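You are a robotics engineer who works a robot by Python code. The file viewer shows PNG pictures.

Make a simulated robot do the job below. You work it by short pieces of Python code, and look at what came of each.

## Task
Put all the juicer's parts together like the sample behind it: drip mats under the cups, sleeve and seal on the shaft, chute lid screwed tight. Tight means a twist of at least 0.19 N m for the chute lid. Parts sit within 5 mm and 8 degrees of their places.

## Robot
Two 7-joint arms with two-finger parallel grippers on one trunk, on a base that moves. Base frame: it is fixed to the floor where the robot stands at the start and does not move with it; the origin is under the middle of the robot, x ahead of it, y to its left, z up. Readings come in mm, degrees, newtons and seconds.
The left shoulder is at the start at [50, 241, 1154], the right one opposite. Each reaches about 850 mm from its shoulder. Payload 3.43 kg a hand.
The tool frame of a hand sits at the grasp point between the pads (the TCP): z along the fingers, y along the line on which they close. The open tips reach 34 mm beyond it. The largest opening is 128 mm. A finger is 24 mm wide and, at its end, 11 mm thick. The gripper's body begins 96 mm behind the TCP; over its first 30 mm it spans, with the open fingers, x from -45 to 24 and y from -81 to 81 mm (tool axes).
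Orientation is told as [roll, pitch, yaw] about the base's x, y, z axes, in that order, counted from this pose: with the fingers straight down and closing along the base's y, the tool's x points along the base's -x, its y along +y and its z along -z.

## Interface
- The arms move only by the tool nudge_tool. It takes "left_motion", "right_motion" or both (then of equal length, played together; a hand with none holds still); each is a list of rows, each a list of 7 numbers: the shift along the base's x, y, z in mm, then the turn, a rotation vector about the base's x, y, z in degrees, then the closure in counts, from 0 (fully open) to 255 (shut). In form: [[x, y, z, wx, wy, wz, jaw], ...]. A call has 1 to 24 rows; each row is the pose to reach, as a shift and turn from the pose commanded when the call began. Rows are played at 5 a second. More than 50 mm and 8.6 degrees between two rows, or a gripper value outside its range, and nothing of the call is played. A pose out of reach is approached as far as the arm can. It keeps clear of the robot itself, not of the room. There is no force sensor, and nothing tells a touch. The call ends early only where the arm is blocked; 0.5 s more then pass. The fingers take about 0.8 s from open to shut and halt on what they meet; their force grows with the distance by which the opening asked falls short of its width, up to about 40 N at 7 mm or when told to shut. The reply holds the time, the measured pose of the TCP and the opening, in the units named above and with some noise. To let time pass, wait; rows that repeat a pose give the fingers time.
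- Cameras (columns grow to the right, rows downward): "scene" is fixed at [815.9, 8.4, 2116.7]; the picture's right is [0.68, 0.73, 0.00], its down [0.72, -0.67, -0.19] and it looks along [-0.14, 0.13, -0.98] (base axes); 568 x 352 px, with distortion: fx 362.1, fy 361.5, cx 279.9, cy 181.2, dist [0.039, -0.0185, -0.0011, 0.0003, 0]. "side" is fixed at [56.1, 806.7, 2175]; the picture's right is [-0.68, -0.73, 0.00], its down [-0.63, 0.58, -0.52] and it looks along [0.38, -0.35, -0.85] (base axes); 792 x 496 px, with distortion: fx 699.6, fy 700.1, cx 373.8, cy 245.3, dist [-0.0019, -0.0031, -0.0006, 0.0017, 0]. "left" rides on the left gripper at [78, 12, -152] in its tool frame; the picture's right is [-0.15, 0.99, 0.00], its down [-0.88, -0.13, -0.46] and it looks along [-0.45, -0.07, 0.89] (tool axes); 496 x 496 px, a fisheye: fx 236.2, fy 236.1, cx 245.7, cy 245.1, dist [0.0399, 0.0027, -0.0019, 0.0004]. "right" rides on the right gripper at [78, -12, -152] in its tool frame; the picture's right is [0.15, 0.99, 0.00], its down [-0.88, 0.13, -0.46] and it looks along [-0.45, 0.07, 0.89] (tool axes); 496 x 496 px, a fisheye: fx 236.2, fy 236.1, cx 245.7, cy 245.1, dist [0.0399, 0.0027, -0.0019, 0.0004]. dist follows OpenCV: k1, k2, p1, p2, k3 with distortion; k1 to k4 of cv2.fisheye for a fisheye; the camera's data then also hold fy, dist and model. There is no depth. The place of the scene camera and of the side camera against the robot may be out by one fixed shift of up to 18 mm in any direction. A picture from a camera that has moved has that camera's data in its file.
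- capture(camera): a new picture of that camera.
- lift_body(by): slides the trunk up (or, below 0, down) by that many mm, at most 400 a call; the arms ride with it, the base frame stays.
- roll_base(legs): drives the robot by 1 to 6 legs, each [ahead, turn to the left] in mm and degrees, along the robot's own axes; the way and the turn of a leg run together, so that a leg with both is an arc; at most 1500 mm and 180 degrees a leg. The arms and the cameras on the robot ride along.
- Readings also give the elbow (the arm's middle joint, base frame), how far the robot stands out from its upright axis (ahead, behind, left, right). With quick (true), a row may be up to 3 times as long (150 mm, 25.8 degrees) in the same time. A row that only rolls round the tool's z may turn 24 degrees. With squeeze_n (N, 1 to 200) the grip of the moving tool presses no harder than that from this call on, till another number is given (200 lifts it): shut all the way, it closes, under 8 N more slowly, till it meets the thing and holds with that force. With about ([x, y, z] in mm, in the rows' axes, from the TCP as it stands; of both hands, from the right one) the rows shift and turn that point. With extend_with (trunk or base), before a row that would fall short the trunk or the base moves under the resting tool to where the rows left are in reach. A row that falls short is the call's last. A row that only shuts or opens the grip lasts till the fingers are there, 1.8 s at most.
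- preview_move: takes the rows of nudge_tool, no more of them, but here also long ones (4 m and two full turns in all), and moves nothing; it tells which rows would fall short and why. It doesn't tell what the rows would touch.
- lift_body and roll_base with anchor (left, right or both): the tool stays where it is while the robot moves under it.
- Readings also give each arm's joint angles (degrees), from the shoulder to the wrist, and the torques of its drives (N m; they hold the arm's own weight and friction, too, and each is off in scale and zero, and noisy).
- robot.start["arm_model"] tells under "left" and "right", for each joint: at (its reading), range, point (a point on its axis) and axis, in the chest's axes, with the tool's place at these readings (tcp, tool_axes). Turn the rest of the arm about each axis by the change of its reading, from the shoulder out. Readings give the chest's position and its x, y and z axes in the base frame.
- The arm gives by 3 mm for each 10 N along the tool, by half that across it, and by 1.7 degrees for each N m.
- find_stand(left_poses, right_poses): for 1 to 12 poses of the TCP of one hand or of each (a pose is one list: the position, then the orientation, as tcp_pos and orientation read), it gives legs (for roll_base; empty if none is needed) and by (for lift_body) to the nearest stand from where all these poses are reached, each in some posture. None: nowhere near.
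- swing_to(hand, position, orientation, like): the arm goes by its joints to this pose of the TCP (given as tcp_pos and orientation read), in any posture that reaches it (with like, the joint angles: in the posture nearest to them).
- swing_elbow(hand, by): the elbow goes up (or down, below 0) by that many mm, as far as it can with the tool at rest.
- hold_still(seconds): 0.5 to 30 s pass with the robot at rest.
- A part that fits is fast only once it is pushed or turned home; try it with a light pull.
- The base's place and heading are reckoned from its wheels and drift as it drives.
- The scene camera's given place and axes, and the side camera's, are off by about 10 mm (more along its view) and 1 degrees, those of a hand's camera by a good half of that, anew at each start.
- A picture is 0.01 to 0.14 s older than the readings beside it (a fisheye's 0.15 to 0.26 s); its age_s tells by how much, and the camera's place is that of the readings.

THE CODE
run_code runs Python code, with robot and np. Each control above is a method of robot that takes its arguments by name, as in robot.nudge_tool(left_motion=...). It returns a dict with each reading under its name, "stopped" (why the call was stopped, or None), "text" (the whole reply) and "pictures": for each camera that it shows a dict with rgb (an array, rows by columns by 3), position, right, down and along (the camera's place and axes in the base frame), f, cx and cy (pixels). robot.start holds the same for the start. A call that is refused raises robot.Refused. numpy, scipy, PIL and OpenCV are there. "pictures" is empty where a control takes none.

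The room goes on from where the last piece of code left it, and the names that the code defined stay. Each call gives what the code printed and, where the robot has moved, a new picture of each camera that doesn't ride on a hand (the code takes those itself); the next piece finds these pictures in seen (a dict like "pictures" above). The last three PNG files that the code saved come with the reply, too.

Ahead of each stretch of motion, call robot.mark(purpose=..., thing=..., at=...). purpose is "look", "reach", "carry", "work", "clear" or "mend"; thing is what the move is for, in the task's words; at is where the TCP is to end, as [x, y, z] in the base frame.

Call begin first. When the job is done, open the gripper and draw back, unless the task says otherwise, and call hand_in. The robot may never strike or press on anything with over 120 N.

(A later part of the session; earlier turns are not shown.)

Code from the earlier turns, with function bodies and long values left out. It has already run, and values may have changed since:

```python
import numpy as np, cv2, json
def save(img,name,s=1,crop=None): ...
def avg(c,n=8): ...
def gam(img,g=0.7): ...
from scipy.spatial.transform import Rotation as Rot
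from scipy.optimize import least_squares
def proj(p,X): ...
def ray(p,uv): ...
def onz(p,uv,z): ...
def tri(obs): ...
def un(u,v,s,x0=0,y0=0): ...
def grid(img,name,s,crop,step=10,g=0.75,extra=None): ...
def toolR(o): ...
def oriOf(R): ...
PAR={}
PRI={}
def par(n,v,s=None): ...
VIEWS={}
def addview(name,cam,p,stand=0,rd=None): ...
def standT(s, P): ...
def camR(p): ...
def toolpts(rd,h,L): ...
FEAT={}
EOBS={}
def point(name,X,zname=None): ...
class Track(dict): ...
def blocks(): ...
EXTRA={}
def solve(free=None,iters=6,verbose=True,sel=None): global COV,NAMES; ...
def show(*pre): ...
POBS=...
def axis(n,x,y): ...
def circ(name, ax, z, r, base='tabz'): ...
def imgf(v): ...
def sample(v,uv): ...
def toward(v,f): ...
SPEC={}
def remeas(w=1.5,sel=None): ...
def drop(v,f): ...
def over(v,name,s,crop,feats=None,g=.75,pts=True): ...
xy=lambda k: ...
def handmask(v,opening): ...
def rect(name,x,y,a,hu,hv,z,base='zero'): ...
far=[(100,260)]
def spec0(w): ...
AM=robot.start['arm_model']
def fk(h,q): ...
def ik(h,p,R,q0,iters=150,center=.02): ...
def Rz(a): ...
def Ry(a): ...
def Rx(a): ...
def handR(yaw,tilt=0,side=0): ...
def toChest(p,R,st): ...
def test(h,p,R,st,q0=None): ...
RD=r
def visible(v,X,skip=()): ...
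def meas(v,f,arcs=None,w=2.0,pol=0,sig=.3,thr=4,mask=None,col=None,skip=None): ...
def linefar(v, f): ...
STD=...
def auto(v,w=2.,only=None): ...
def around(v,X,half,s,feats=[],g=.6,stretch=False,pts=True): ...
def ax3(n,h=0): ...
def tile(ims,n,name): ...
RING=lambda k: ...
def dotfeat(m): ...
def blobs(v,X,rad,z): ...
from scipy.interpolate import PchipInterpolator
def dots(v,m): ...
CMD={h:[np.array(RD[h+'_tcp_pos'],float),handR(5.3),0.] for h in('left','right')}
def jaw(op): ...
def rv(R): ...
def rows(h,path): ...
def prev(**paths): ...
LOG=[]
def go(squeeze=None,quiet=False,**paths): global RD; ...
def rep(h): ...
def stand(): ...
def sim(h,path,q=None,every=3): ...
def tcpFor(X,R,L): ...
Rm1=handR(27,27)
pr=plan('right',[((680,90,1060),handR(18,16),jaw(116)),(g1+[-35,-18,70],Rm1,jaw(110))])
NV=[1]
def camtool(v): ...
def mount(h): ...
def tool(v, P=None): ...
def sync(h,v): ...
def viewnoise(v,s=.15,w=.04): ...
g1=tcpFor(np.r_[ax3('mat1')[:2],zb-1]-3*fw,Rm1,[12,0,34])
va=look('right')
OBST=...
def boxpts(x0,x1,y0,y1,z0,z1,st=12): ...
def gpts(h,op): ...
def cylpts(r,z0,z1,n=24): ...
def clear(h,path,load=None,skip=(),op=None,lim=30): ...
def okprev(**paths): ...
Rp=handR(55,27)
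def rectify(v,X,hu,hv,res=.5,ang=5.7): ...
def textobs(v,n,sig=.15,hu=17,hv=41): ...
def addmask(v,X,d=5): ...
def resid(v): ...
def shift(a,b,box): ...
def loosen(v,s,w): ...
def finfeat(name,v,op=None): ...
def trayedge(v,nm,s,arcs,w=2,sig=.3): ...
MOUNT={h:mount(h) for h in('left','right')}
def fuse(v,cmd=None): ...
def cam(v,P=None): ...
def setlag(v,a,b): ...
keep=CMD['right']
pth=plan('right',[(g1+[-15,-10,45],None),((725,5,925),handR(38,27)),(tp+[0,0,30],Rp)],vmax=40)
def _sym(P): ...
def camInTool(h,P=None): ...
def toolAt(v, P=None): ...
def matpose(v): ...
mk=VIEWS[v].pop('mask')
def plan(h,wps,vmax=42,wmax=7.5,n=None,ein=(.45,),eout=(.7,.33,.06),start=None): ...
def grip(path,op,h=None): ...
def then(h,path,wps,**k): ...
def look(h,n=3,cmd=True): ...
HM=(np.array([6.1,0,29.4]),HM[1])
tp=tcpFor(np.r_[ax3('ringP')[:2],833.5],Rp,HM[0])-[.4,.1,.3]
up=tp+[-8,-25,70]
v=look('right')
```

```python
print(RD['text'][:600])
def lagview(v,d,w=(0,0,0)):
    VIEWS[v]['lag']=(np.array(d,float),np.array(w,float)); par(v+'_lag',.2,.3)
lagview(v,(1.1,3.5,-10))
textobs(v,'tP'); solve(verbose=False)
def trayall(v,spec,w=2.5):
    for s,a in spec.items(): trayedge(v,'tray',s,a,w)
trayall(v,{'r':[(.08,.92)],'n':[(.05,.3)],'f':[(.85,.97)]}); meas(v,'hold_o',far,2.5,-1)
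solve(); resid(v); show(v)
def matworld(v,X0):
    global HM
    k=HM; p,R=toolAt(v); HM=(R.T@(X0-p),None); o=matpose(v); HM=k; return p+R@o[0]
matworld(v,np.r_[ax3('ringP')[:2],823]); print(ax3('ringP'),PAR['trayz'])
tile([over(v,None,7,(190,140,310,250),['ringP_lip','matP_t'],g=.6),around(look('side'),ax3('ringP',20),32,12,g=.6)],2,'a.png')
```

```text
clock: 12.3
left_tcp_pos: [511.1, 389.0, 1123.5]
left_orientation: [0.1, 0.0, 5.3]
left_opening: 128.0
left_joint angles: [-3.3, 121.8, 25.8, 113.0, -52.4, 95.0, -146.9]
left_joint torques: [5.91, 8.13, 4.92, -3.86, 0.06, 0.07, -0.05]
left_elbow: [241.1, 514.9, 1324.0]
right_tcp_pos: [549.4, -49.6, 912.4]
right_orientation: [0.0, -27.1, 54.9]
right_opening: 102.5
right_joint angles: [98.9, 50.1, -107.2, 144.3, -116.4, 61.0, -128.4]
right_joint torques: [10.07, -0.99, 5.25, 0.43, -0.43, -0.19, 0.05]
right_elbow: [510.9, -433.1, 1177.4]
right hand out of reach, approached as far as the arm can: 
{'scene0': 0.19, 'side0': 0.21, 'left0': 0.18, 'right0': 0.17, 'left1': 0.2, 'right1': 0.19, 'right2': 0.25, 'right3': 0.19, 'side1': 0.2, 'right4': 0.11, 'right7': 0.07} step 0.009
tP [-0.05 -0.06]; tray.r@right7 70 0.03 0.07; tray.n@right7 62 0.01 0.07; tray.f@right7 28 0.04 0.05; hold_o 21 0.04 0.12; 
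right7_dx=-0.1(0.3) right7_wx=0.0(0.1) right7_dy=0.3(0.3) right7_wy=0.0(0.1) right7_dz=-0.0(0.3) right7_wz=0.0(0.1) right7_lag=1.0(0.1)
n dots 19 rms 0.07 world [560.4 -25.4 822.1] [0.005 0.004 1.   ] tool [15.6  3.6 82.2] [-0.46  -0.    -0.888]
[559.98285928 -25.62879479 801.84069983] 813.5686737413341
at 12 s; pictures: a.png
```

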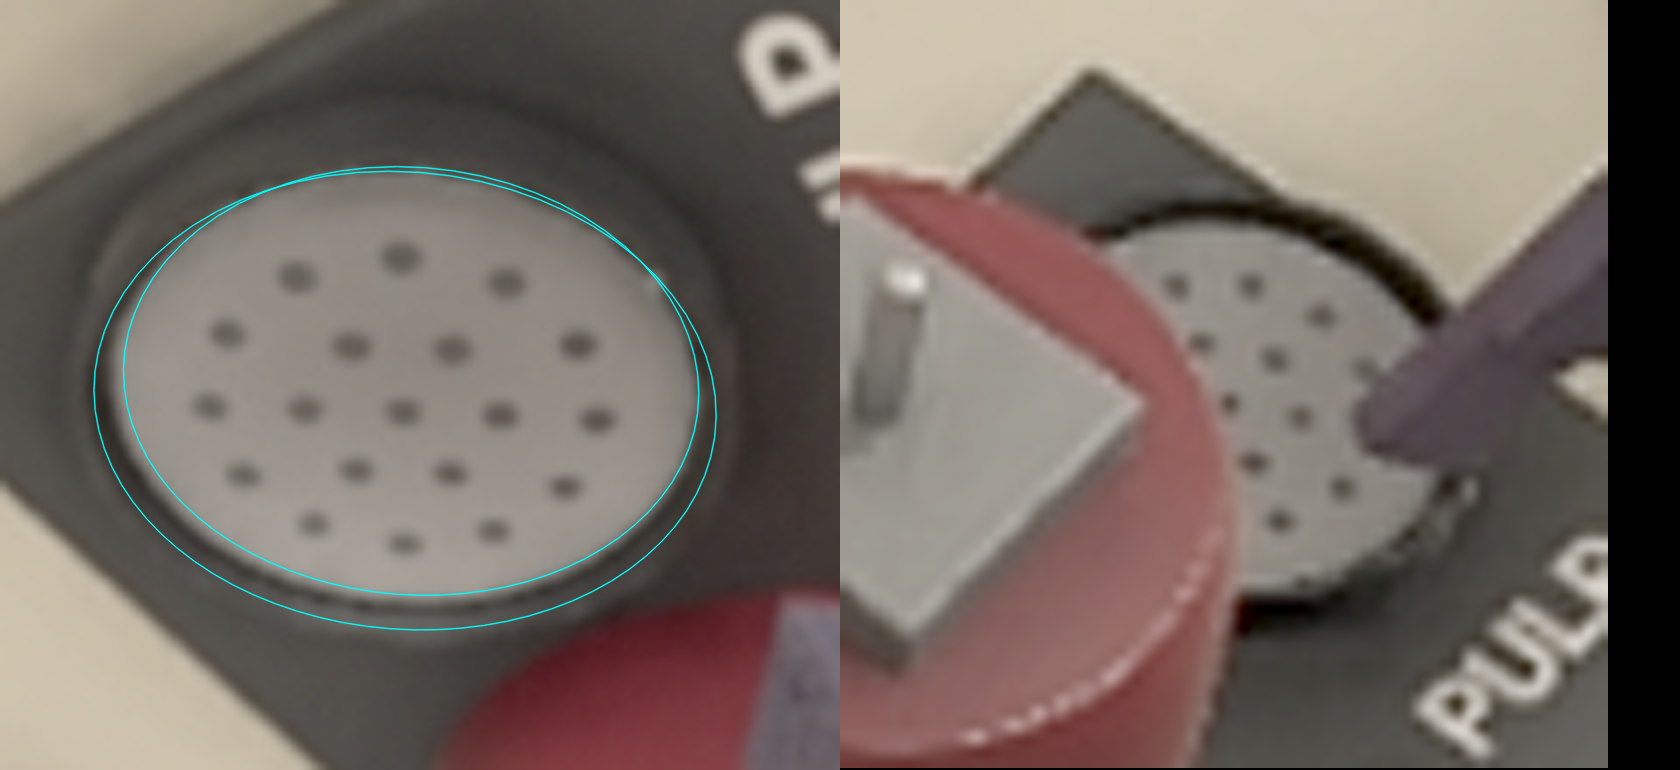

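```python
print(RD['text'][540:1100])
OBST['ringP']=('ringP',0,25,50);OBST['ringJ']=('ringJ',0,25,50)
CMD['right'][0]=tool(v)[0]
Rm2=handR(-7,38); fw=np.array([np.cos(np.radians(-7)),np.sin(np.radians(-7)),0]); zb=PAR['tabz']+PAR['mat1_t_h']-8
g2=tcpFor(np.r_[ax3('mat2')[:2],zb]-2*fw,Rm2,[12,0,34]); pre2=g2+[-50,6,70]; print(g2)
st=stand()
def jpath(h,q0,q1,n=16):
    out=[]
    for f in np.linspace(0,1,n+1)[1:]:
        pp,RR,ax,pt=fk(h,np.array(q0)*(1-f)+np.array(q1)*f); out.append((Rz(st[2])@pp+[st[0],st[1],st[3]],Rz(st[2])@RR,CMD[h][2],Rz(st[2])@pt[3]+[st[0],st[1],st[3]]))
    return out
for tgt,R_ in[(pre2,Rm2),(pre2+[-50,10,70],handR(-6,32))]:
    q,e,pt=ik('left',*toChest(tgt,R_,st),[95,10,-100,65,-100,50,-120]); print(tgt.round(),q.round(),e)
    jp=jpath('left',RD['left_joint angles'],q)
    for x in jp[1::2]: print(x[0].round(),oriOf(x[1]).round(),x[3].round())
    clear('left',[x[:3] for x in jp],lim=60)
q,e,pt=ik('left',*toChest(g2,Rm2,st),q); print(q.round(),e)
```

```text
right hand out of reach, approached as far as the arm can: row 4 (row 4: joint 4 at its end (1 is at the shoulder); short by 11.0 mm and 0.0 degrees)
right joints allow a turn about the tool's z of: [330.0, -70.0]
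trunk travel left (down, up): [-325.0, 76.0]
robot x, y, heading: [211.0, 10.7, 5.4]
stands out: [396.0, 280.0, 574.0, 532.0]
chest position: [209.9, 9.2, 1152.4]
chest axes: [[0.9958, 0.0916, 0.0002], [-0.0916, 0.9958, 0.0002], [-0.0002, -0.0002, 1.0]]
[952.8633665  153.70974846 844.90721491]
[903. 160. 915.] [  92.   19. -104.   68. -111.   50. -131.] 2.2243506013095567e-13
[ 543.  451. 1094.] [-12.  -6.  20.] [ 215.  545. 1258.]
[ 578.  486. 1039.] [-23.  -6.  32.] [ 217.  562. 1188.]
[627. 479. 972.] [-30.  -4.  37.] [ 249.  563. 1125.]
[686. 432. 913.] [-33.  -3.  36.] [ 304.  549. 1080.]
[747. 358. 875.] [-32.  -6.  32.] [ 371.  519. 1062.]
[801. 278. 860.] [-27. -13.  24.] [ 438.  477. 1072.]
[852. 210. 872.] [-18. -25.  12.] [ 494.  423. 1107.]
[903. 160. 915.] [  0. -38.  -7.] [ 529.  362. 1159.]
clear 16 rows {'finger/ysp': (-23.3, 13.3), 'finger/table': (-7.1, 11.7), 'finger/bowl': (-2.9, 12.3), 'finger/wcup': (4.9, 7.7), 'cam/brush': (19.9, 13.7), 'body/wcup': (21.3, 10.0), 'body/bowl': (32.4, 11.7), 'body/brush': (33.8, 12.7), 'finger/yplug': (42.6, 7.0), 'finger/rack': (42.7, 12.7), 'finger/brush': (46.0, 10.3), 'finger/bstand': (55.2, 11.3)}
[853. 170. 985.] [ 100.   25. -100.   79. -103.   63. -132.] 1.657256204579568e-13
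[ 533.  444. 1101.] [-11.  -5.  19.] [ 212.  544. 1262.]
[ 562.  470. 1057.] [-21.  -6.  28.] [ 213.  561. 1196.]
[ 607.  460. 1007.] [-29.  -4.  31.] [ 243.  564. 1137.]
[662. 414. 966.] [-33.  -4.  30.] [ 297.  554. 1097.]
[719. 345. 943.] [-32.  -6.  25.] [ 362.  530. 1085.]
[768. 271. 938.] [-27. -12.  18.] [ 428.  494. 1101.]
[811. 209. 951.] [-17. -21.   8.] [ 481.  447. 1142.]
[853. 170. 985.] [  0. -32.  -6.] [ 512.  391. 1200.]
clear 16 rows {'finger/wcup': (-3.3, 8.7), 'finger/brush': (23.6, 9.7), 'finger/bowl': (25.9, 12.3), 'finger/ysp': (34.2, 12.7)}
[  83.    5. -106.   38. -101.   40. -148.] 3.4838338570271113e-13
at 12 s; pictures: none, as the robot has not moved
```

```python
for tgt,R_ in[((760,230,1080),handR(-5,24)),((700,270,1120),handR(-3,18))]:
  for seed in([100,25,-100,79,-103,63,-132],[80,30,-60,90,-60,70,-100],[125,20,-125,90,-110,70,-150]):
    q,e,pt=ik('left',*toChest(tgt,R_,st),seed); print(tgt,q.round(),round(e,2))
    jp=jpath('left',RD['left_joint angles'],q)
    print([x[0].round().astype(int).tolist() for x in jp[1::2]],jp[-1][3].round())
    clear('left',[x[:3] for x in jp],lim=100)
```

```text
(760, 230, 1080) [ 113.   38.  -96.   93.  -89.   80. -135.] 0.0
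[[519, 435, 1111], [536, 454, 1083], [569, 444, 1053], [612, 408, 1032], [658, 355, 1026], [697, 299, 1033], [730, 253, 1050], [760, 230, 1080]] [ 457.  451. 1249.]
clear 16 rows {'finger/brush': (68.2, 12.7), 'finger/wcup': (71.1, 9.7)}
(760, 230, 1080) [ 113.   38.  -95.   93.  -89.   81. -135.] 0.0
[[519, 435, 1111], [536, 454, 1083], [569, 444, 1053], [612, 408, 1032], [658, 355, 1026], [697, 299, 1033], [730, 253, 1050], [760, 230, 1080]] [ 457.  451. 1249.]
clear 16 rows {'finger/brush': (68.3, 12.7), 'finger/wcup': (71.1, 9.7)}
(760, 230, 1080) [ 113.   38.  -96.   93.  -89.   80. -135.] 0.0
[[519, 435, 1111], [536, 454, 1083], [569, 444, 1053], [612, 408, 1032], [658, 355, 1026], [697, 298, 1033], [730, 253, 1050], [760, 230, 1080]] [ 457.  451. 1250.]
clear 16 rows {'finger/brush': (68.0, 12.7), 'finger/wcup': (71.1, 9.7)}
(700, 270, 1120) [ 123.   45.  -99.   97.  -77.   88. -137.] 0.0
[[511, 431, 1116], [522, 447, 1094], [547, 436, 1072], [583, 403, 1059], [620, 357, 1059], [652, 311, 1070], [678, 279, 1089], [700, 270, 1120]] [ 415.  476. 1277.]
clear 16 rows {}
(700, 270, 1120) [ 123.   45.  -99.   97.  -77.   88. -137.] 0.0
[[511, 431, 1116], [522, 447, 1094], [547, 436, 1072], [583, 403, 1059], [620, 357, 1059], [652, 311, 1070], [678, 279, 1089], [700, 270, 1120]] [ 415.  476. 1277.]
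clear 16 rows {}
(700, 270, 1120) [ 123.   45.  -99.   97.  -77.   88. -137.] 0.0
[[511, 431, 1116], [522, 447, 1094], [547, 436, 1072], [583, 403, 1059], [620, 357, 1059], [652, 311, 1070], [678, 279, 1089], [700, 270, 1120]] [ 415.  476. 1277.]
clear 16 rows {}
at 12 s; pictures: none, as the robot has not moved
```

```python
robot.mark(purpose='reach',thing='drip mat',at=g2.round(1).tolist())
R_=handR(-5,24)
r=robot.swing_to(hand='left',position=[760,230,1080],orientation=oriOf(R_).round(2).tolist(),like=[113,38,-96,93,-89,80,-135]); RD=r
CMD['left']=[np.array([760,230,1080.]),R_,0.]; print(r['stopped']); rep('left'); rep('right')
v=look('left')
over(v,'a.png',3,(0,60,496,380),['mat2_t','wcup_t','bcup_t','hop_t','bowl_t','ringJ_lip','str_o'])
```

```text
None
left t 16.5 pos [ 760.5  229.4 1079.4] err [ 0.5 -0.6 -0.6] [ 0.4 -0.  -0. ] open 128.0 q [110.8, 38.2, -93.1, 92.4, -90.1, 82.0, -135.5] elbow [460.0, 452.2, 1242.7] tq [13.85, -0.94, 6.13, -2.0, -0.34, -0.22, -0.07] chest [210.2, 9.3, 1153.0]
right t 16.5 pos [549.6 -49.1 912. ] err [0.6 1.3 0. ] [-0.1 -0.1 -0. ] open 102.5 q [98.5, 49.9, -107.1, 144.2, -116.6, 61.1, -128.4] elbow [514.7, -429.8, 1179.5] tq [9.52, -0.27, 4.83, 0.52, -0.48, -0.28, 0.0] chest [210.2, 9.3, 1153.0]
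left9 tool-cmd [ 0.57 -0.53 -0.72] [ 0.2   0.   -0.05]
at 16 s; pictures: scene, side, a.png
```

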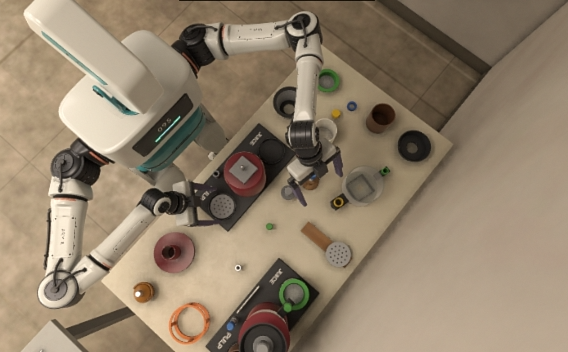

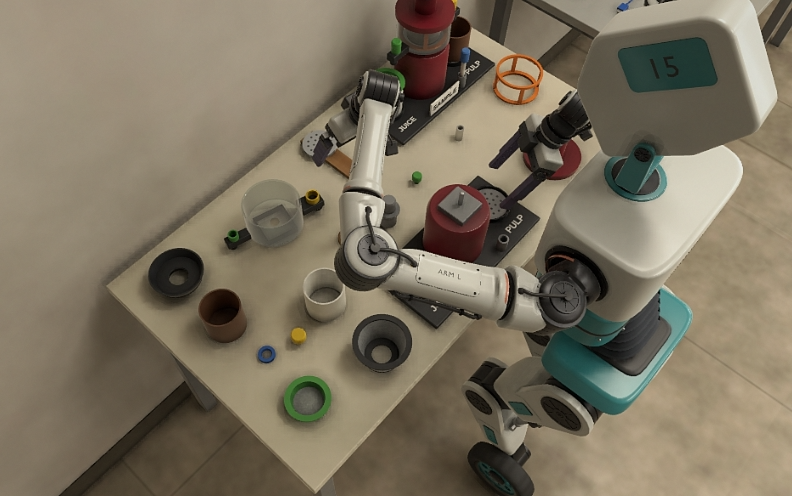

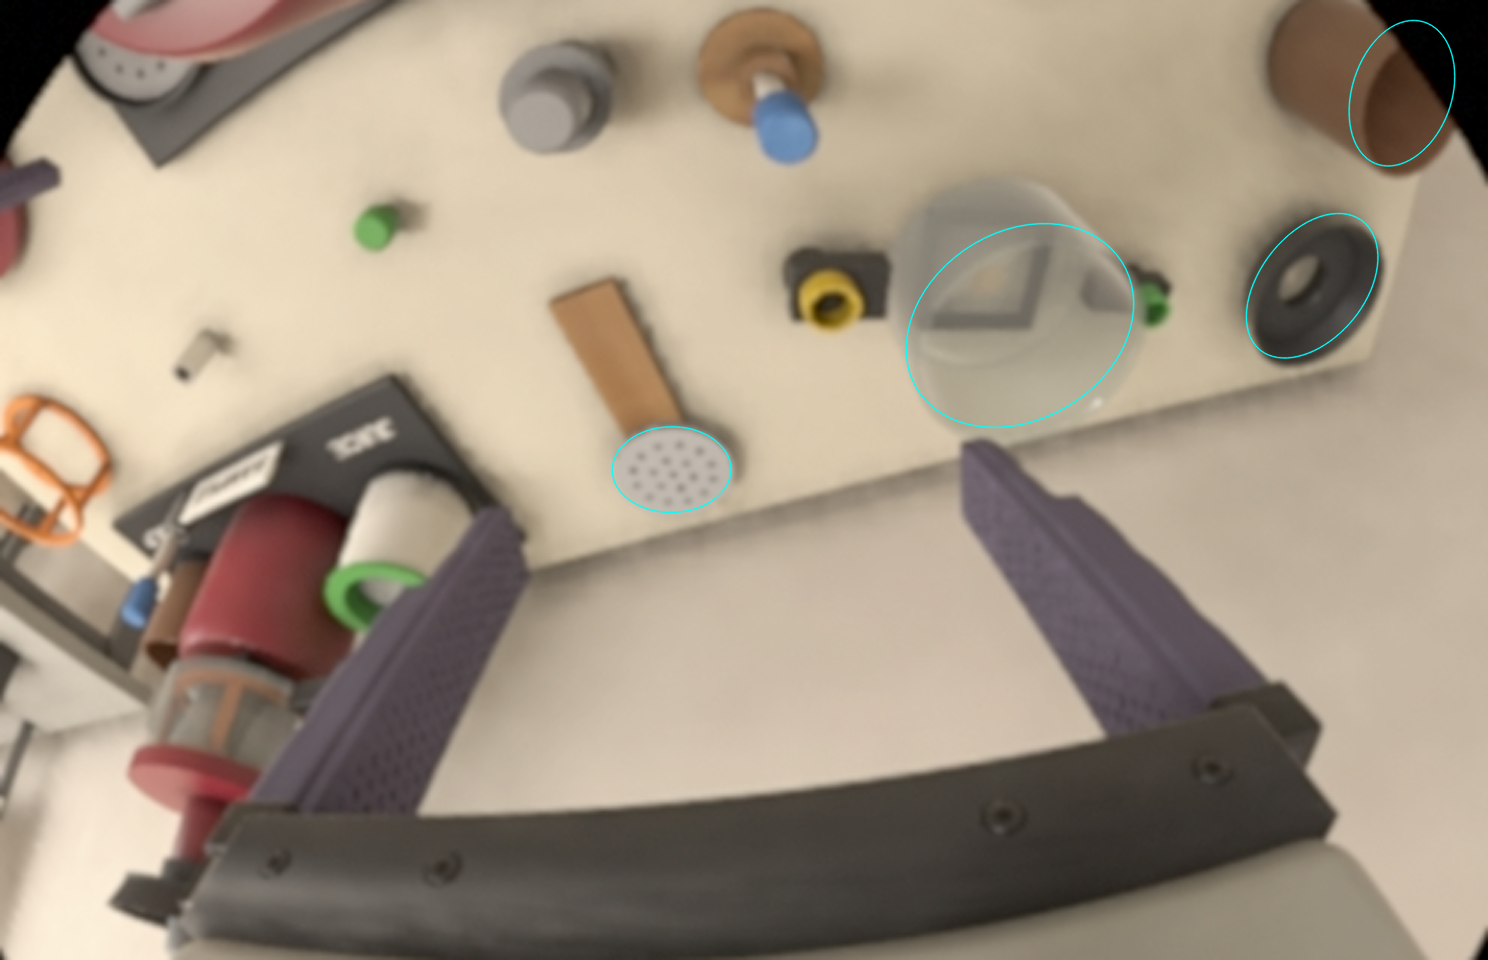

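```python
loosen(v,4,.8); v9=v
def go(squeeze=None,quiet=False,check=True,**paths):
    global RD
    N=max(len(p) for p in paths.values()); paths={h:list(p)+[p[-1]]*(N-len(p)) for h,p in paths.items()}
    if check: okprev(**{h:(p if N<=24 else [p[int(round(i))] for i in np.linspace(0,N-1,24)]) for h,p in paths.items()})
    for i in range(0,N,24):
        kw={h+'_motion':rows(h,p[i:i+24]) for h,p in paths.items()}
        if squeeze is not None: kw['squeeze_n']=squeeze
        r=robot.nudge_tool(**kw); RD=r; LOG.append(r['text'])
        for h,p in paths.items(): CMD[h]=list(p[i:i+24][-1])
        odd=[l for l in r['text'].split('\n') if not l.startswith(('clock','left_','right_','trunk travel','robot x','stands out','chest','left joints allow','right joints allow'))]
        if odd: print('NOTE',odd)
        if r['stopped'] or any('out of reach' in l for l in odd):
            print('STOPPED',r['stopped']); [rep(h) for h in paths]; raise RuntimeError('stopped')
    if not quiet:
        for h in paths: rep(h)
    return r
pl=plan('left',[(pre2+[-45,15,70],handR(-6,33),jaw(116)),(pre2,Rm2,jaw(110))])
Rs=handR(22,0); pr=plan('right',[((600,-75,945),handR(45,20),jaw(80)),((735,-133,925),Rs,jaw(50))],n=len(pl))
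clear('left',pl+[(g2,Rm2,jaw(108))]); clear('right',pr); okprev(left=pl+[(g2,Rm2,jaw(108))])
robot.mark(purpose='reach',thing='drip mat',at=g2.round(1).tolist())
go(left=pl,right=pr)
vl=look('left'); vr=look('right')
over(vl,'a.png',3,(0,0,496,380),['mat2_t','hop_t','bowl_t','gplug_t']); over(vr,'b.png',3,(0,0,496,380),['lid_t','cage_t','cage_b','gplug_t','mat2_t','ringP_lip'])
```

```text
clear 10 rows {'finger/table': (8.9, 9.7), 'finger/mat2': (11.0, 9.7)}
clear 9 rows {}
left t 19.5 pos [904.2 159.4 915. ] err [ 1.3 -0.3  0.1] [ 0.3 -0.   0.2] open 110.8 q [90.7, 18.7, -101.5, 67.2, -112.9, 51.1, -131.9] elbow [528.0, 365.2, 1150.5] tq [17.1, -0.4, 6.05, -1.12, -0.35, -0.37, -0.05] chest [210.6, 10.6, 1152.0]
right t 19.5 pos [ 735.5 -130.1  924.7] err [ 0.5  2.9 -0.3] [ 0.1  0.4 -0. ] open 50.6 q [101.7, 35.6, -105.7, 88.2, -79.6, 81.7, -146.2] elbow [553.9, -367.0, 1201.9] tq [14.61, 0.18, 6.2, -0.64, -0.07, 0.05, 0.04] chest [210.6, 10.6, 1152.0]
left10 tool-cmd [ 0.82 -0.58  0.1 ] [ 0.15 -0.03  0.16]
right11 tool-cmd [ 0.42  2.22 -0.08] [ 0.11  0.27 -0.03]
at 20 s; pictures: scene, side, a.png, b.png
```

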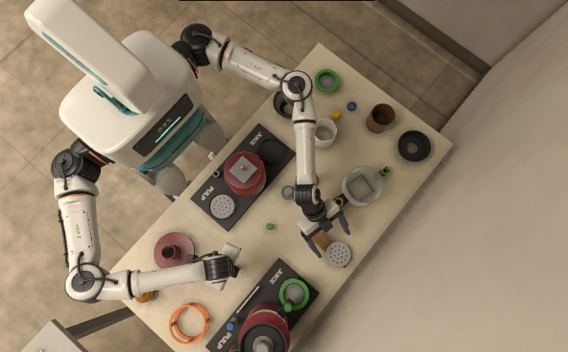

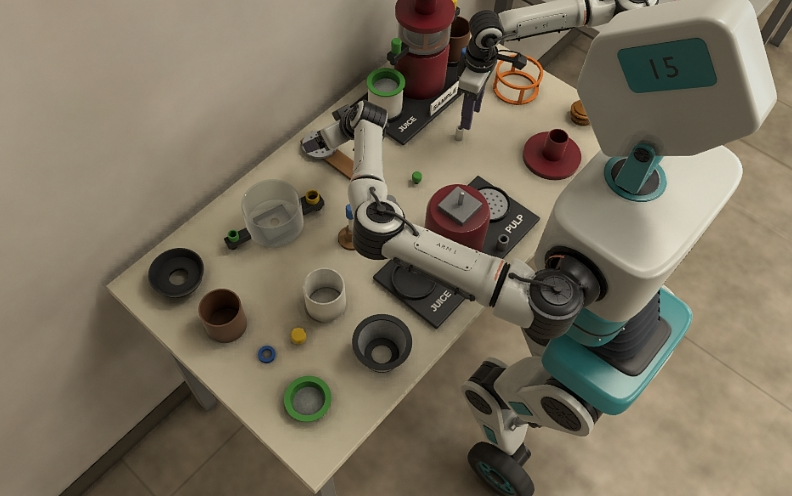

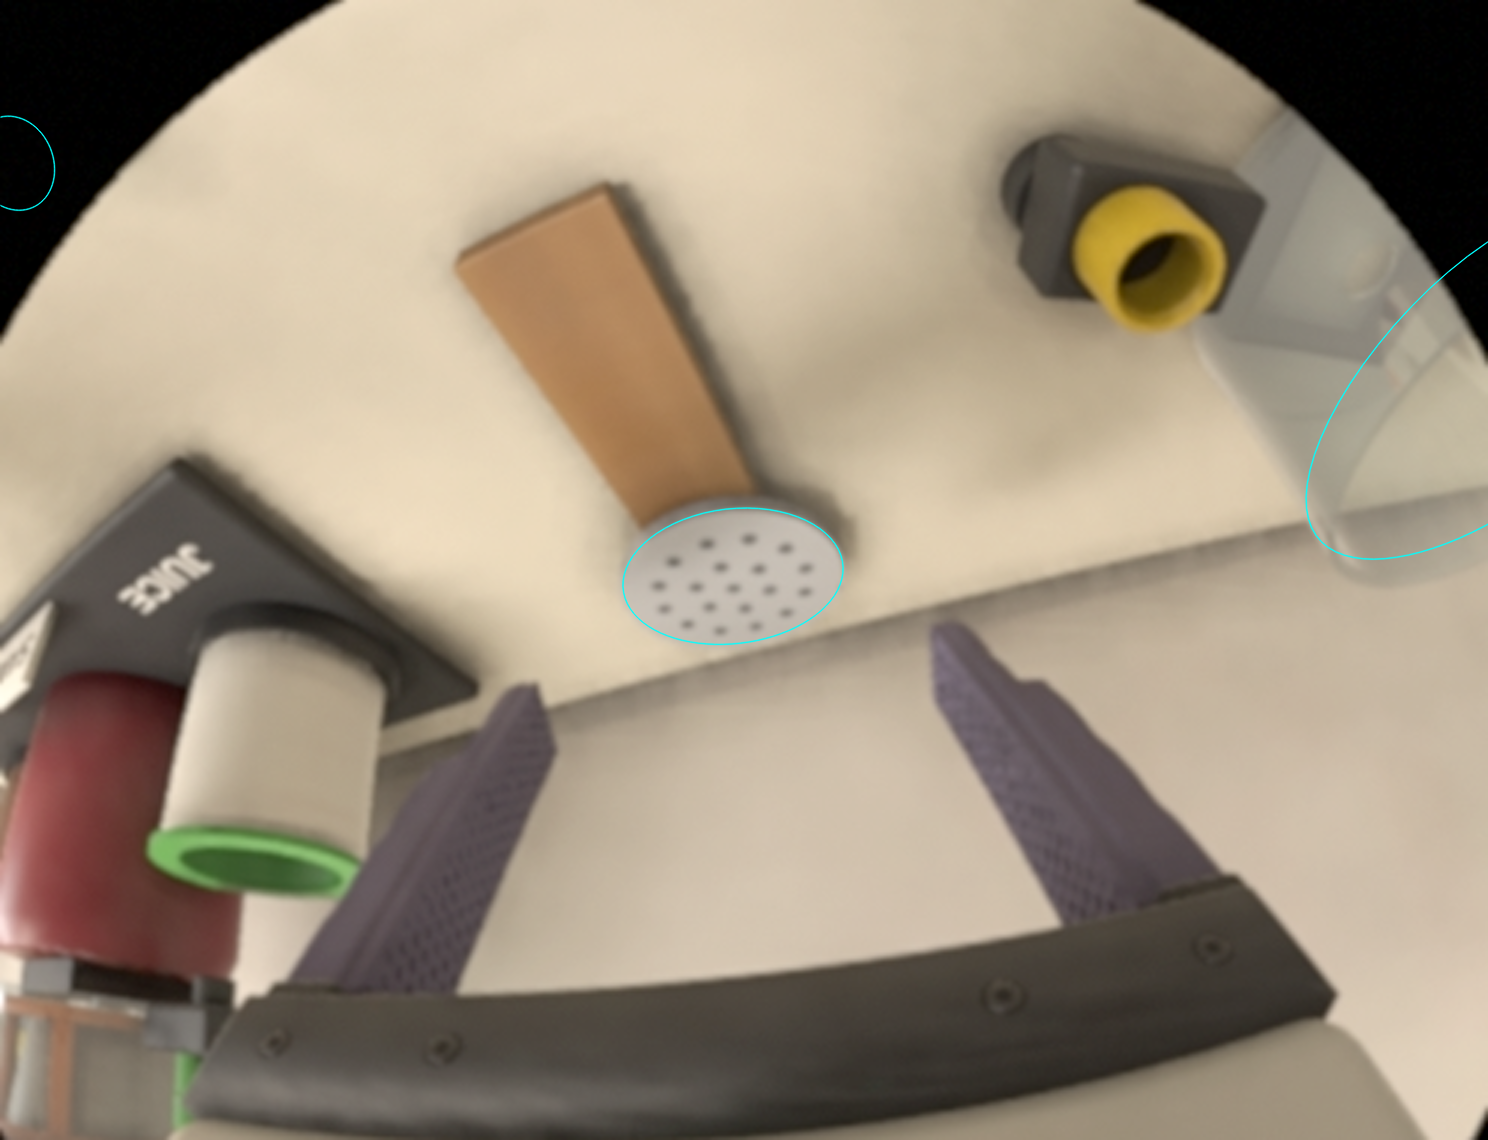

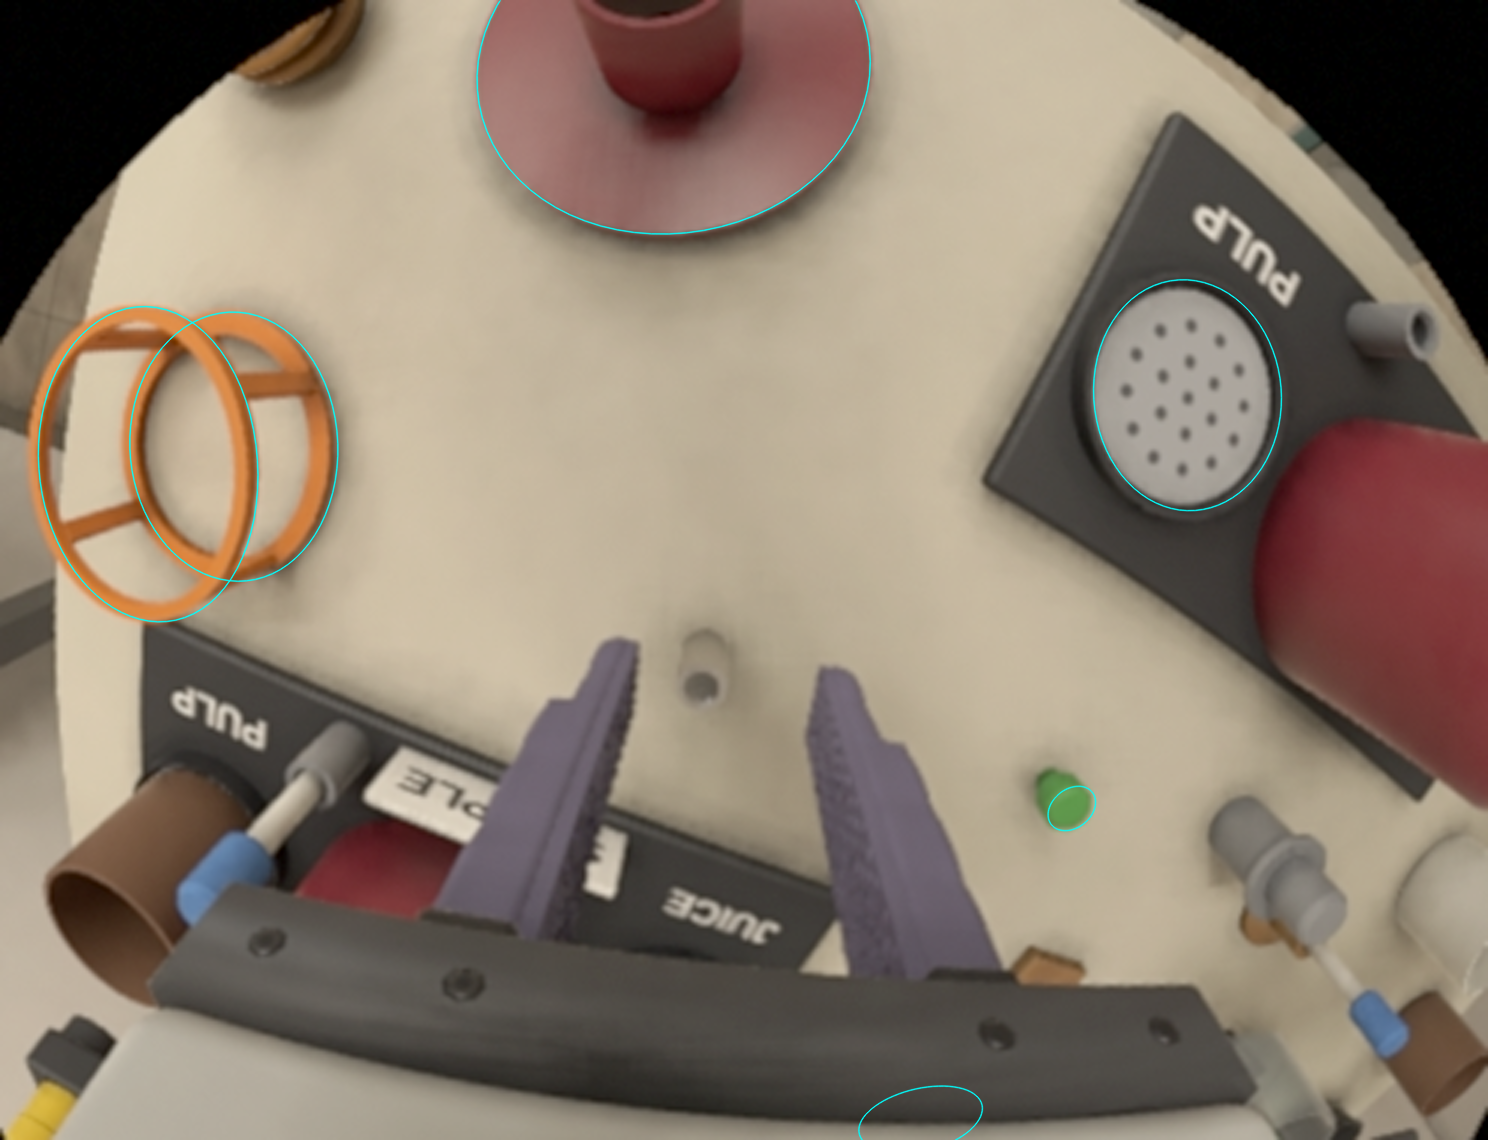

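```python
lagview(vl,(-1.2,.3,2));lagview(vr,(-2,1,.3))
print(dots(vl,'mat2'),dots(v9,'mat2'))
def matdots(m,base,h):
    par(m+'_a',0,60); par(m+'_h',h,3)
    def fn(P,t):
        t=np.atleast_1d(t).astype(int); rr=np.where(t==0,0,np.where(t<7,P['dot_r1'],P['dot_r2'])); a=np.radians(P[m+'_a']+np.where(t<7,t*60,t*30+P['dot_a2']))
        return np.c_[P[m+'_x']+rr*np.cos(a),P[m+'_y']+rr*np.sin(a),np.full(len(t),P[base]+P[m+'_h'])]
    FEAT[m+'_dots']=fn
def dots(v,m,init=False):
    M=FEAT[m+'_dots'](PAR,np.arange(19)); uv,W=blobs(v,M[0],36,M[0,2])
    if len(uv)<5: return 0
    if init:
        best=[]
        for a in range(0,60,2):
            PAR[m+'_a']=a; M=FEAT[m+'_dots'](PAR,np.arange(19)); best.append((np.linalg.norm((W-W.mean(0))[:,None]-(M-M[0])[None],axis=2).min(1).sum(),a))
        PAR[m+'_a']=min(best)[1]; PRI[m+'_a']=(min(best)[1],60); M=FEAT[m+'_dots'](PAR,np.arange(19))
    sh=np.zeros(2)
    for it in range(3):
        D=np.linalg.norm(W[:,None,:2]-sh-M[None,:,:2],axis=2); j=D.argmin(1); ok=D.min(1)<5; sh=(W[ok,:2]-M[j[ok],:2]).mean(0)
    ok=np.linalg.norm(W[:,:2]-sh-M[j,:2],axis=1)<2
    POBS[:]=[o for o in POBS if not(o[0]==v and o[1]==m+'_dots')]
    POBS.append((v,m+'_dots',j[ok],uv[ok],.15*np.sqrt(ok.sum()/3))); return ok.sum()
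matdots('matP','trayz',8.5); print(dots('right7','matP',True),dots(vr,'matP'))
ims=[textobs(vl,'tS'),textobs(v9,'tS'),textobs(vr,'tP'),textobs(vr,'tS',hu=14)]
solve(verbose=False)
trayall(vr,{'r':[(.08,.92)],'f':[(.72,.95),(.05,.2)]}); trayedge(vl,'stray','l',[(.08,.92)]); trayedge(vl,'stray','n',[(.8,.97)]);trayedge(v9,'stray','n',[(.1,.97)]);trayedge(v9,'tray','f',[(.6,.97)])
meas(vr,'lid_t',[(95,265)],2,1,skip=('chute',))
for f in('cage_t','cage_b'): meas(vr,f,w=3,**STD[f])
meas(v9,'hop_t',w=3,**STD['hop_t']); meas(v9,'bcup_b',w=3,**STD['bcup_b']); meas(v9,'gplug_t',far,3,col=(1,0,0)); meas(vr,'gplug_t',far,2,col=(1,0,0))
solve();remeas(1.5);solve(); resid(vl);resid(vr);resid(v9); show(vl,vr,v9,'left_','right_','tabz','trayz','mat','J_','fin')
tile(ims,4,'b.png')
```

```text
19 19
19 19
{'scene0': 0.18, 'side0': 0.23, 'left0': 0.17, 'right0': 0.18, 'left1': 0.2, 'right1': 0.2, 'right2': 0.25, 'right3': 0.2, 'side1': 0.21, 'right4': 0.11, 'right7': 0.08, 'left10': 0.14, 'left9': 0.18, 'right11': 0.12} step 0.009
{'scene0': 0.18, 'side0': 0.23, 'left0': 0.18, 'right0': 0.17, 'left1': 0.2, 'right1': 0.2, 'right2': 0.24, 'right3': 0.2, 'side1': 0.2, 'right4': 0.11, 'right7': 0.07, 'left10': 0.13, 'left9': 0.18, 'right11': 0.12} step 0.006
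mat2_dots [-0.   -0.02]; tS [ 0.08 -0.07]; stray.l@left10 5 0.03 0.12; stray.n@left10 28 0.01 0.09; 
matP_dots [-0.  0.]; tP [ 0.08 -0.26]; tS [ 0.   -0.05]; tray.r@right11 65 -0.04 0.06; tray.f@right11 60 -0.06 0.12; cage_t 24 -0.16 0.28; cage_b 69 -0.08 0.32; gplug_t 17 0.1 0.21; 
mat2_dots [ 0.01 -0.02]; tS [0.31 0.08]; stray.n@left9 70 0.05 0.14; tray.f@left9 59 0.11 0.39; hop_t 43 0.03 0.13; bcup_b 8 0.01 0.13; gplug_t 15 0.04 0.14; 
left10_dx=-0.1(0.3) left10_wx=0.0(0.1) left10_dy=0.1(0.3) left10_wy=0.0(0.1) left10_dz=-0.3(0.3) left10_wz=0.0(0.1) left10_lag=-0.2(0.2)
right11_dx=-0.0(0.3) right11_wx=0.1(0.0) right11_dy=-0.0(0.3) right11_wy=0.1(0.1) right11_dz=-0.5(0.3) right11_wz=-0.0(0.0) right11_lag=0.1(0.2)
left9_dx=0.2(1.2) left9_wx=-0.9(0.1) left9_dy=5.3(1.0) left9_wy=0.6(0.2) left9_dz=2.7(0.8) left9_wz=-0.0(0.1)
left_tx=-0.5(0.4) left_rx=-0.1(0.1) left_ty=-3.0(0.8) left_ry=0.2(0.1) left_tz=-0.6(0.7) left_rz=0.2(0.1)
right_tx=3.5(0.4) right_rx=-0.1(0.0) right_ty=-2.7(0.7) right_ry=0.1(0.0) right_tz=-3.7(0.7) right_rz=0.1(0.1)
tabz=803.3(1.0)
trayz=814.7(0.9)
mat1_x=861.1(0.6) mat1_y=141.8(0.4) mat2_x=965.7(0.6) mat2_y=151.9(0.4) mat1_t_h=16.6(0.4) mat1_t_r=42.4(0.2) mat1_a=5.5(0.4) mat2_a=5.4(0.3) mat1_b_h=10.0 matP_x=560.6(0.5) matP_y=-25.1(0.5) matP_t_h=8.0 matP_a=33.3(0.4) matP_h=8.2(0.3)
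J_x=547.0(0.6) J_y=108.7(0.4)
fin_z=33.4(1.1) fin_w=11.7(0.2) fin_y=65.0(0.3) fin_x=-0.1(0.5)
at 20 s; pictures: b.png
```

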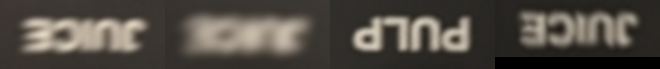

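```python
def sync(h,v):
    p,R=tool(v); p=p+np.array([PAR[f'{v}_d{a}'] for a in 'xyz'])*0; print('sync',(p-CMD[h][0]).round(2),rv(R@CMD[h][1].T).round(2)); CMD[h][0]=p; CMD[h][1]=R
sync('left',vl); sync('right',vr)
zb=PAR['tabz']+PAR['mat1_t_h']-8
g2=tcpFor(np.r_[ax3('mat2')[:2],zb]-2*fw,Rm2,[12,0,34]); print(g2)
go(left=grip(plan('left',[(g2,Rm2,jaw(106))],vmax=28,eout=(.6,.2)),76))
va=look('left'); p_,R_=toolAt(va); HM=(R_.T@(ax3('mat2',PAR['mat1_t_h'])-p_),None); HM=matpose(va)
load=HM[0]+cylpts(43,0,-8)@R_
Rp=handR(-62,38); rel=np.r_[ax3('ringJ')[:2],PAR['trayz']+20]; tp=tcpFor(rel,Rp,HM[0]); print(tp)
pth=plan('left',[(g2+[-25,3,55],None),((790,215,1010),handR(-25,38)),((640,265,1005),handR(-50,38)),(tp+[0,10,75],Rp),(tp+[0,0,30],Rp)],vmax=42)
clear('left',pth+[(tp,Rp,jaw(100))],load,op=86,lim=45); sim('left',pth); prev(left=pth+[(tp,Rp,jaw(100))])
over(va,'a.png',3,(0,100,496,400),[])
```

```text
sync [ 0.82 -0.58  0.1 ] [ 0.15 -0.03  0.16]
sync [ 0.42  2.22 -0.08] [ 0.11  0.27 -0.03]
[952.30037056 153.57642626 846.08059082]
left t 22.3 pos [951.4 155.6 845. ] err [-0.9  2.  -1.1] [-0.4 -0.1  0.1] open 83.6 q [81.0, 6.0, -99.7, 39.0, -106.9, 41.8, -148.0] elbow [540.0, 293.9, 1099.9] tq [17.93, -0.52, 3.85, -0.44, -0.24, -0.56, 0.02] chest [210.6, 10.6, 1152.0]
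left12 tool-cmd [-0.74  1.64 -1.79] [-0.22 -0.07  0.1 ]
n dots 19 rms 0.08 world [965.7 153.1 819.7] [-0.001 -0.001  1.   ] tool [ 3.9 -0.3 28.1] [-0.617 -0.005 -0.787]
[527.50236762 255.81995066 859.32854547]
clear 18 rows {'finger/ringJ': (-3.2, 17.7), 'load/ringJ': (-1.7, 17.7), 'load/mat2': (-1.2, 0.0), 'finger/mat2': (0.1, 0.0), 'load/rack': (9.2, 0.0), 'finger/table': (14.3, 0.0), 'load/table': (15.7, 0.0), 'load/mot': (24.0, 16.7), 'finger/mot': (35.3, 12.0), 'finger/rack': (39.6, 0.0), 'cam/str': (40.7, 17.7), 'load/brush': (41.2, 10.0), 'finger/brush': (41.4, 9.7)}
0 [946. 154. 863.] [  84    8 -102   45 -107   44 -144] 0.0 elbow [ 542.  308. 1116.]
3 [878. 175. 962.] [  97   26 -103   78 -107   52 -136] 0.0 elbow [ 511.  401. 1185.]
6 [ 778.  220. 1010.] [ 108   48 -105  102  -95   51 -153] 0.0 elbow [ 430.  492. 1214.]
8 [ 702.  251. 1008.] [  90   64  -82  114  -90   59 -171] 13.7 elbow [ 365.  539. 1155.]
9 [ 662.  263. 1006.] [  62   67  -48  119  -90   71 -171] 46.9 elbow [ 338.  545. 1099.]
10 [ 622.  265. 1002.] [  39   64  -22  124  -90   80 -171] 66.7 elbow [ 318.  539. 1052.]
11 [583. 266. 988.] [  23   60   -5  130  -90   86 -171] 82.8 elbow [ 293.  529. 1016.]
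12 [548. 266. 967.] [   9   57    7  135  -90   89 -171] 101.8 elbow [260. 520. 991.]
13 [528. 266. 933.] [  -7   63   11  137  -90   78 -171] 123.1 elbow [ 217.  533. 1015.]
14 [528. 260. 905.] [ -15   78    6  137  -90   57 -171] 125.2 elbow [ 213.  558. 1087.]
15 [528. 256. 892.] [  -7   88   -9  137  -90   45 -171] 121.6 elbow [ 227.  565. 1133.]
16 [528. 256. 889.] [   3   88  -20  137  -90   44 -171] 120.9 elbow [ 229.  565. 1137.]
left hand would fall short: row 9, 10, 11, 12, 13, 14, 15, 16, 17, 18 (row 9: joint 7 at its end (1 is at the shoulder); short by 9.0 mm and 2.0 degrees; another posture of the arm reaches the last pose; with extend_with the robot looks for a place from which the rows are in reach)
at 22 s; pictures: scene, side, a.png
```

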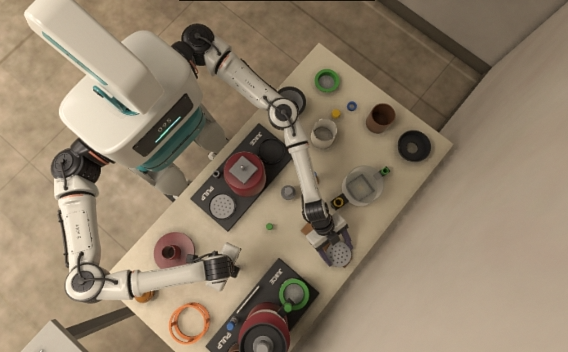

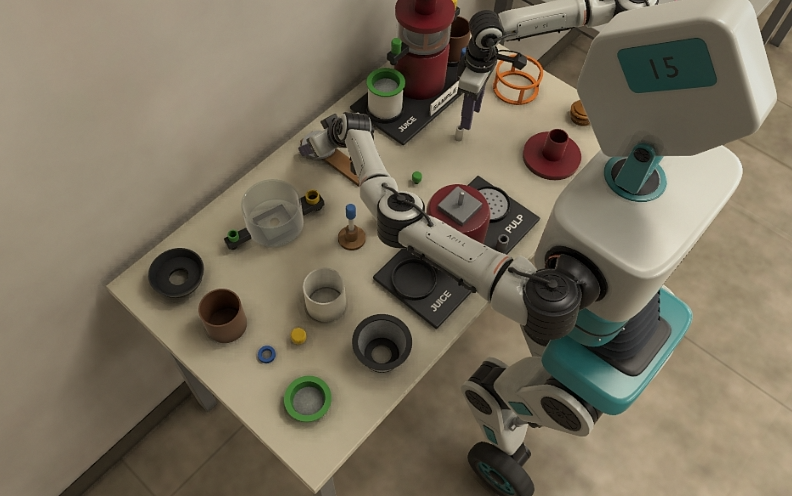

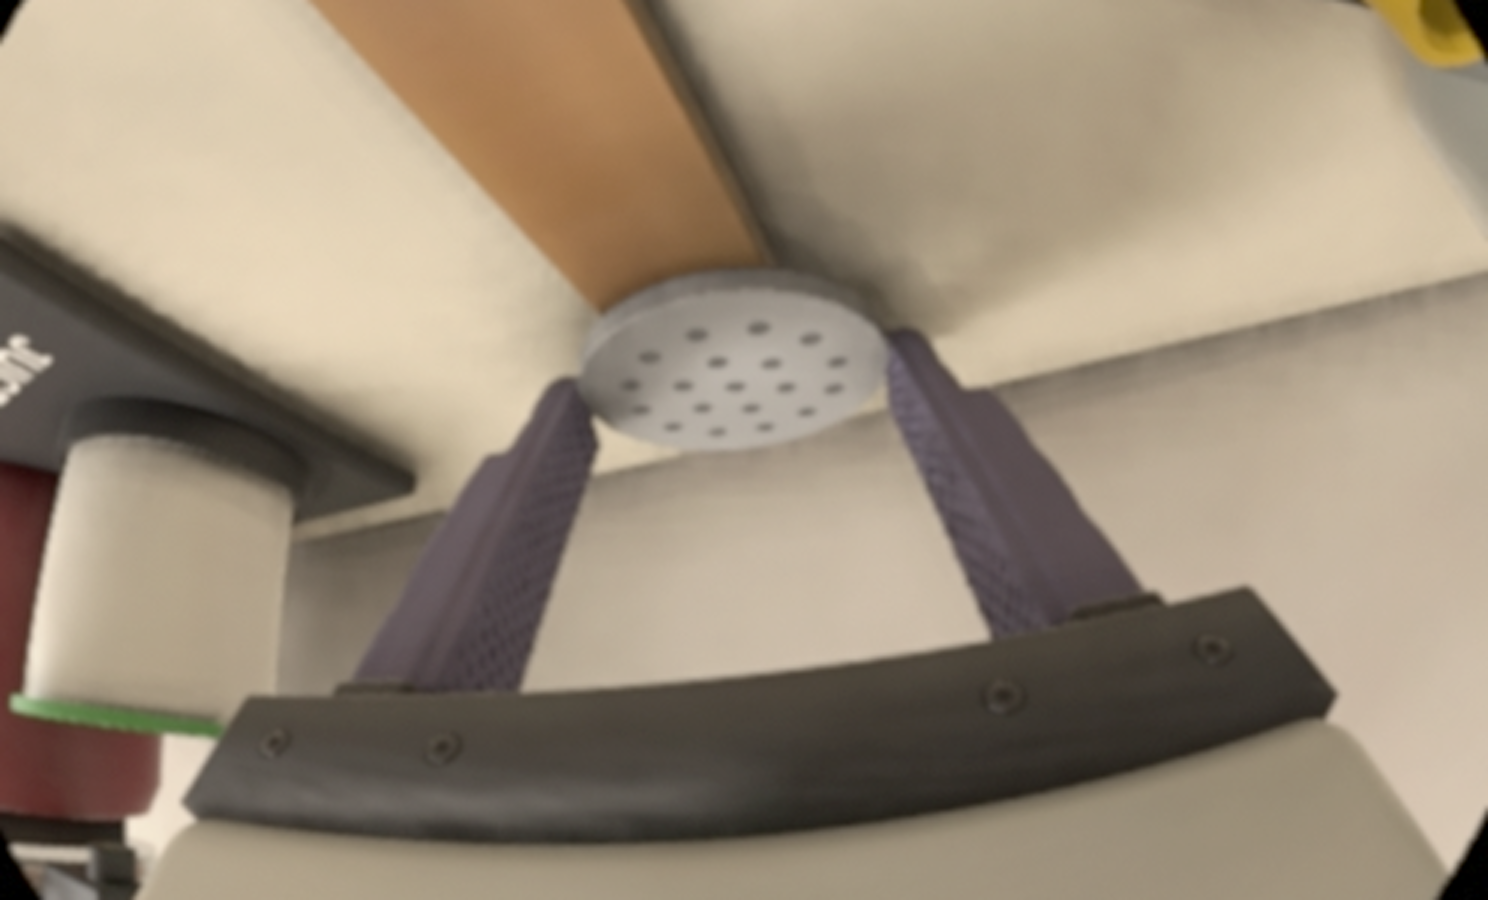

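```python
OBST.pop('mat2')
def margin(h,q):
    rg=np.array(AM[h]['range']); m=np.minimum(q-rg[:,0],rg[:,1]-q); return m.min().round(),int(m.argmin())+1
st=stand(); keep=CMD['left']
for dz in(0,70):
  for yaw in(-50,-40,-30,-20,-10,20,40,150,170):
    R_=handR(yaw,38); t_=tcpFor(rel,R_,HM[0]); s2=(st[0],st[1],st[2],st[3]+dz); out=[]
    for hh in(0,50):
        q,e,pt=ik('left',*toChest(t_+[0,0,hh],R_,s2),[100,50,-100,130,-110,60,-110+yaw]); out.append((q.round().astype(int).tolist(),round(e,1),margin('left',q)))
    print(dz,yaw,out)
    if dz==0:
        CMD['left']=[t_+[0,0,1],R_,jaw(100)]; clear('left',[(t_,R_,jaw(100))],skip=('ringJ','table'),lim=40)
CMD['left']=keep
```

```text
0 -50 [([98, 89, -126, 140, -113, 35, -171], np.float64(33.6), (np.float64(1.0), 7)), ([-20, 129, -12, 143, -132, 2, -139], np.float64(5.4), (np.float64(1.0), 4))]
clear 1 rows {'finger/mot': (28.5, 0.7)}
0 -40 [([61, 89, -92, 143, -130, 37, -157], np.float64(21.5), (np.float64(1.0), 4)), ([-14, 116, -13, 143, -131, 20, -137], np.float64(72.3), (np.float64(1.0), 4))]
clear 1 rows {'finger/mot': (19.1, 0.7)}
0 -30 [([40, 88, -73, 143, -146, 44, -136], np.float64(75.1), (np.float64(1.0), 4)), ([52, 93, -72, 143, -129, 47, -142], np.float64(129.4), (np.float64(1.0), 4))]
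clear 1 rows {'finger/mot': (11.4, 0.7)}
0 -20 [([-16, 71, -16, 143, -151, 63, -138], np.float64(115.1), (np.float64(1.0), 4)), ([67, 91, -88, 143, -140, 57, -125], np.float64(183.0), (np.float64(1.0), 4))]
clear 1 rows {'finger/mot': (6.2, 0.7), 'body/chest': (37.1, 0.7), 'body/mot': (37.7, 0.7), 'finger/str': (39.5, 0.7)}
0 -10 [([17, 75, -53, 143, -162, 72, -115], np.float64(142.0), (np.float64(1.0), 4)), ([69, 85, -90, 143, -147, 70, -109], np.float64(215.1), (np.float64(1.0), 4))]
clear 1 rows {'finger/mot': (4.2, 0.7), 'body/mot': (23.0, 0.7), 'body/chest': (36.7, 0.7), 'finger/str': (38.4, 0.7)}
0 20 [([94, 38, -129, 143, -149, 98, -44], np.float64(80.1), (np.float64(1.0), 4)), ([105, 41, -123, 143, -135, 97, -46], np.float64(125.3), (np.float64(1.0), 4))]
clear 1 rows {'finger/mot': (-8.9, 0.7), 'body/mot': (-8.9, 0.7), 'body/chest': (0.0, 0.0), 'cam/chest': (0.0, 0.0), 'body/plate': (2.2, 0.0), 'finger/plate': (21.0, 0.0)}
0 40 [([100, 21, -128, 143, -126, 98, -19], np.float64(0.0), (np.float64(1.0), 4)), ([112, 22, -124, 143, -114, 95, -21], np.float64(29.0), (np.float64(1.0), 4))]
clear 1 rows {'body/mot': (-33.1, 0.7), 'finger/mot': (-28.3, 0.7), 'body/plate': (-6.0, 0.0), 'body/chest': (0.0, 0.0), 'cam/chest': (4.3, 0.7), 'finger/plate': (10.3, 0.0), 'body/shaft': (24.7, 0.7)}
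0 150 [([97, 23, -120, 91, -65, 97, 26], np.float64(0.0), (np.float64(18.0), 6)), ([106, 23, -122, 94, -58, 98, 26], np.float64(0.0), (np.float64(17.0), 6))]
clear 1 rows {'body/mot': (-33.1, 0.7), 'finger/mot': (-30.4, 0.7), 'body/plate': (-6.0, 0.0), 'finger/plate': (10.3, 0.0), 'body/shaft': (22.6, 0.7), 'cam/pusher': (22.7, 0.7), 'body/brush': (26.6, 0.7), 'cam/mot': (27.2, 0.7)}
0 170 [([95, 29, -117, 88, -60, 96, 37], np.float64(0.0), (np.float64(19.0), 6)), ([103, 30, -119, 90, -54, 98, 37], np.float64(0.0), (np.float64(17.0), 6))]
clear 1 rows {'body/mot': (-11.3, 0.7), 'finger/mot': (-10.2, 0.0), 'body/plate': (0.8, 0.0), 'finger/plate': (19.1, 0.0), 'cam/pusher': (22.7, 0.7), 'body/brush': (29.7, 0.7), 'cam/brush': (34.7, 0.7)}
70 -50 [([89, 81, -133, 132, -132, 22, -168], np.float64(0.0), (np.float64(4.0), 7)), ([113, 86, -146, 138, -118, 29, -171], np.float64(23.1), (np.float64(1.0), 3))]
70 -40 [([36, 82, -80, 136, -148, 31, -150], np.float64(0.0), (np.float64(8.0), 4)), ([67, 88, -102, 143, -136, 35, -154], np.float64(0.0), (np.float64(1.0), 4))]
70 -30 [([-15, 70, -26, 140, -153, 46, -151], np.float64(0.0), (np.float64(4.0), 4)), ([-8, 81, -28, 143, -147, 47, -143], np.float64(45.6), (np.float64(1.0), 4))]
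70 -20 [([-24, 54, -17, 143, -161, 59, -153], np.float64(0.0), (np.float64(1.0), 4)), ([-18, 65, -17, 143, -155, 63, -142], np.float64(83.1), (np.float64(1.0), 4))]
70 -10 [([-29, 27, -9, 143, -163, 71, -167], np.float64(47.2), (np.float64(1.0), 4)), ([-7, 64, -32, 143, -163, 73, -127], np.float64(105.0), (np.float64(1.0), 4))]
70 20 [([85, 33, -137, 142, -161, 94, -39], np.float64(0.0), (np.float64(2.0), 4)), ([91, 36, -132, 143, -153, 97, -43], np.float64(55.9), (np.float64(1.0), 4))]
70 40 [([85, 22, -131, 135, -140, 100, -21], np.float64(0.0), (np.float64(9.0), 4)), ([96, 21, -129, 141, -130, 99, -19], np.float64(0.0), (np.float64(3.0), 4))]
70 150 [([86, 21, -118, 85, -74, 95, 26], np.float64(0.0), (np.float64(20.0), 6)), ([94, 22, -119, 90, -68, 96, 26], np.float64(0.0), (np.float64(19.0), 6))]
70 170 [([84, 28, -114, 82, -68, 93, 35], np.float64(0.0), (np.float64(22.0), 6)), ([92, 29, -116, 86, -63, 95, 37], np.float64(0.0), (np.float64(20.0), 6))]
at 22 s; pictures: none, as the robot has not moved
```

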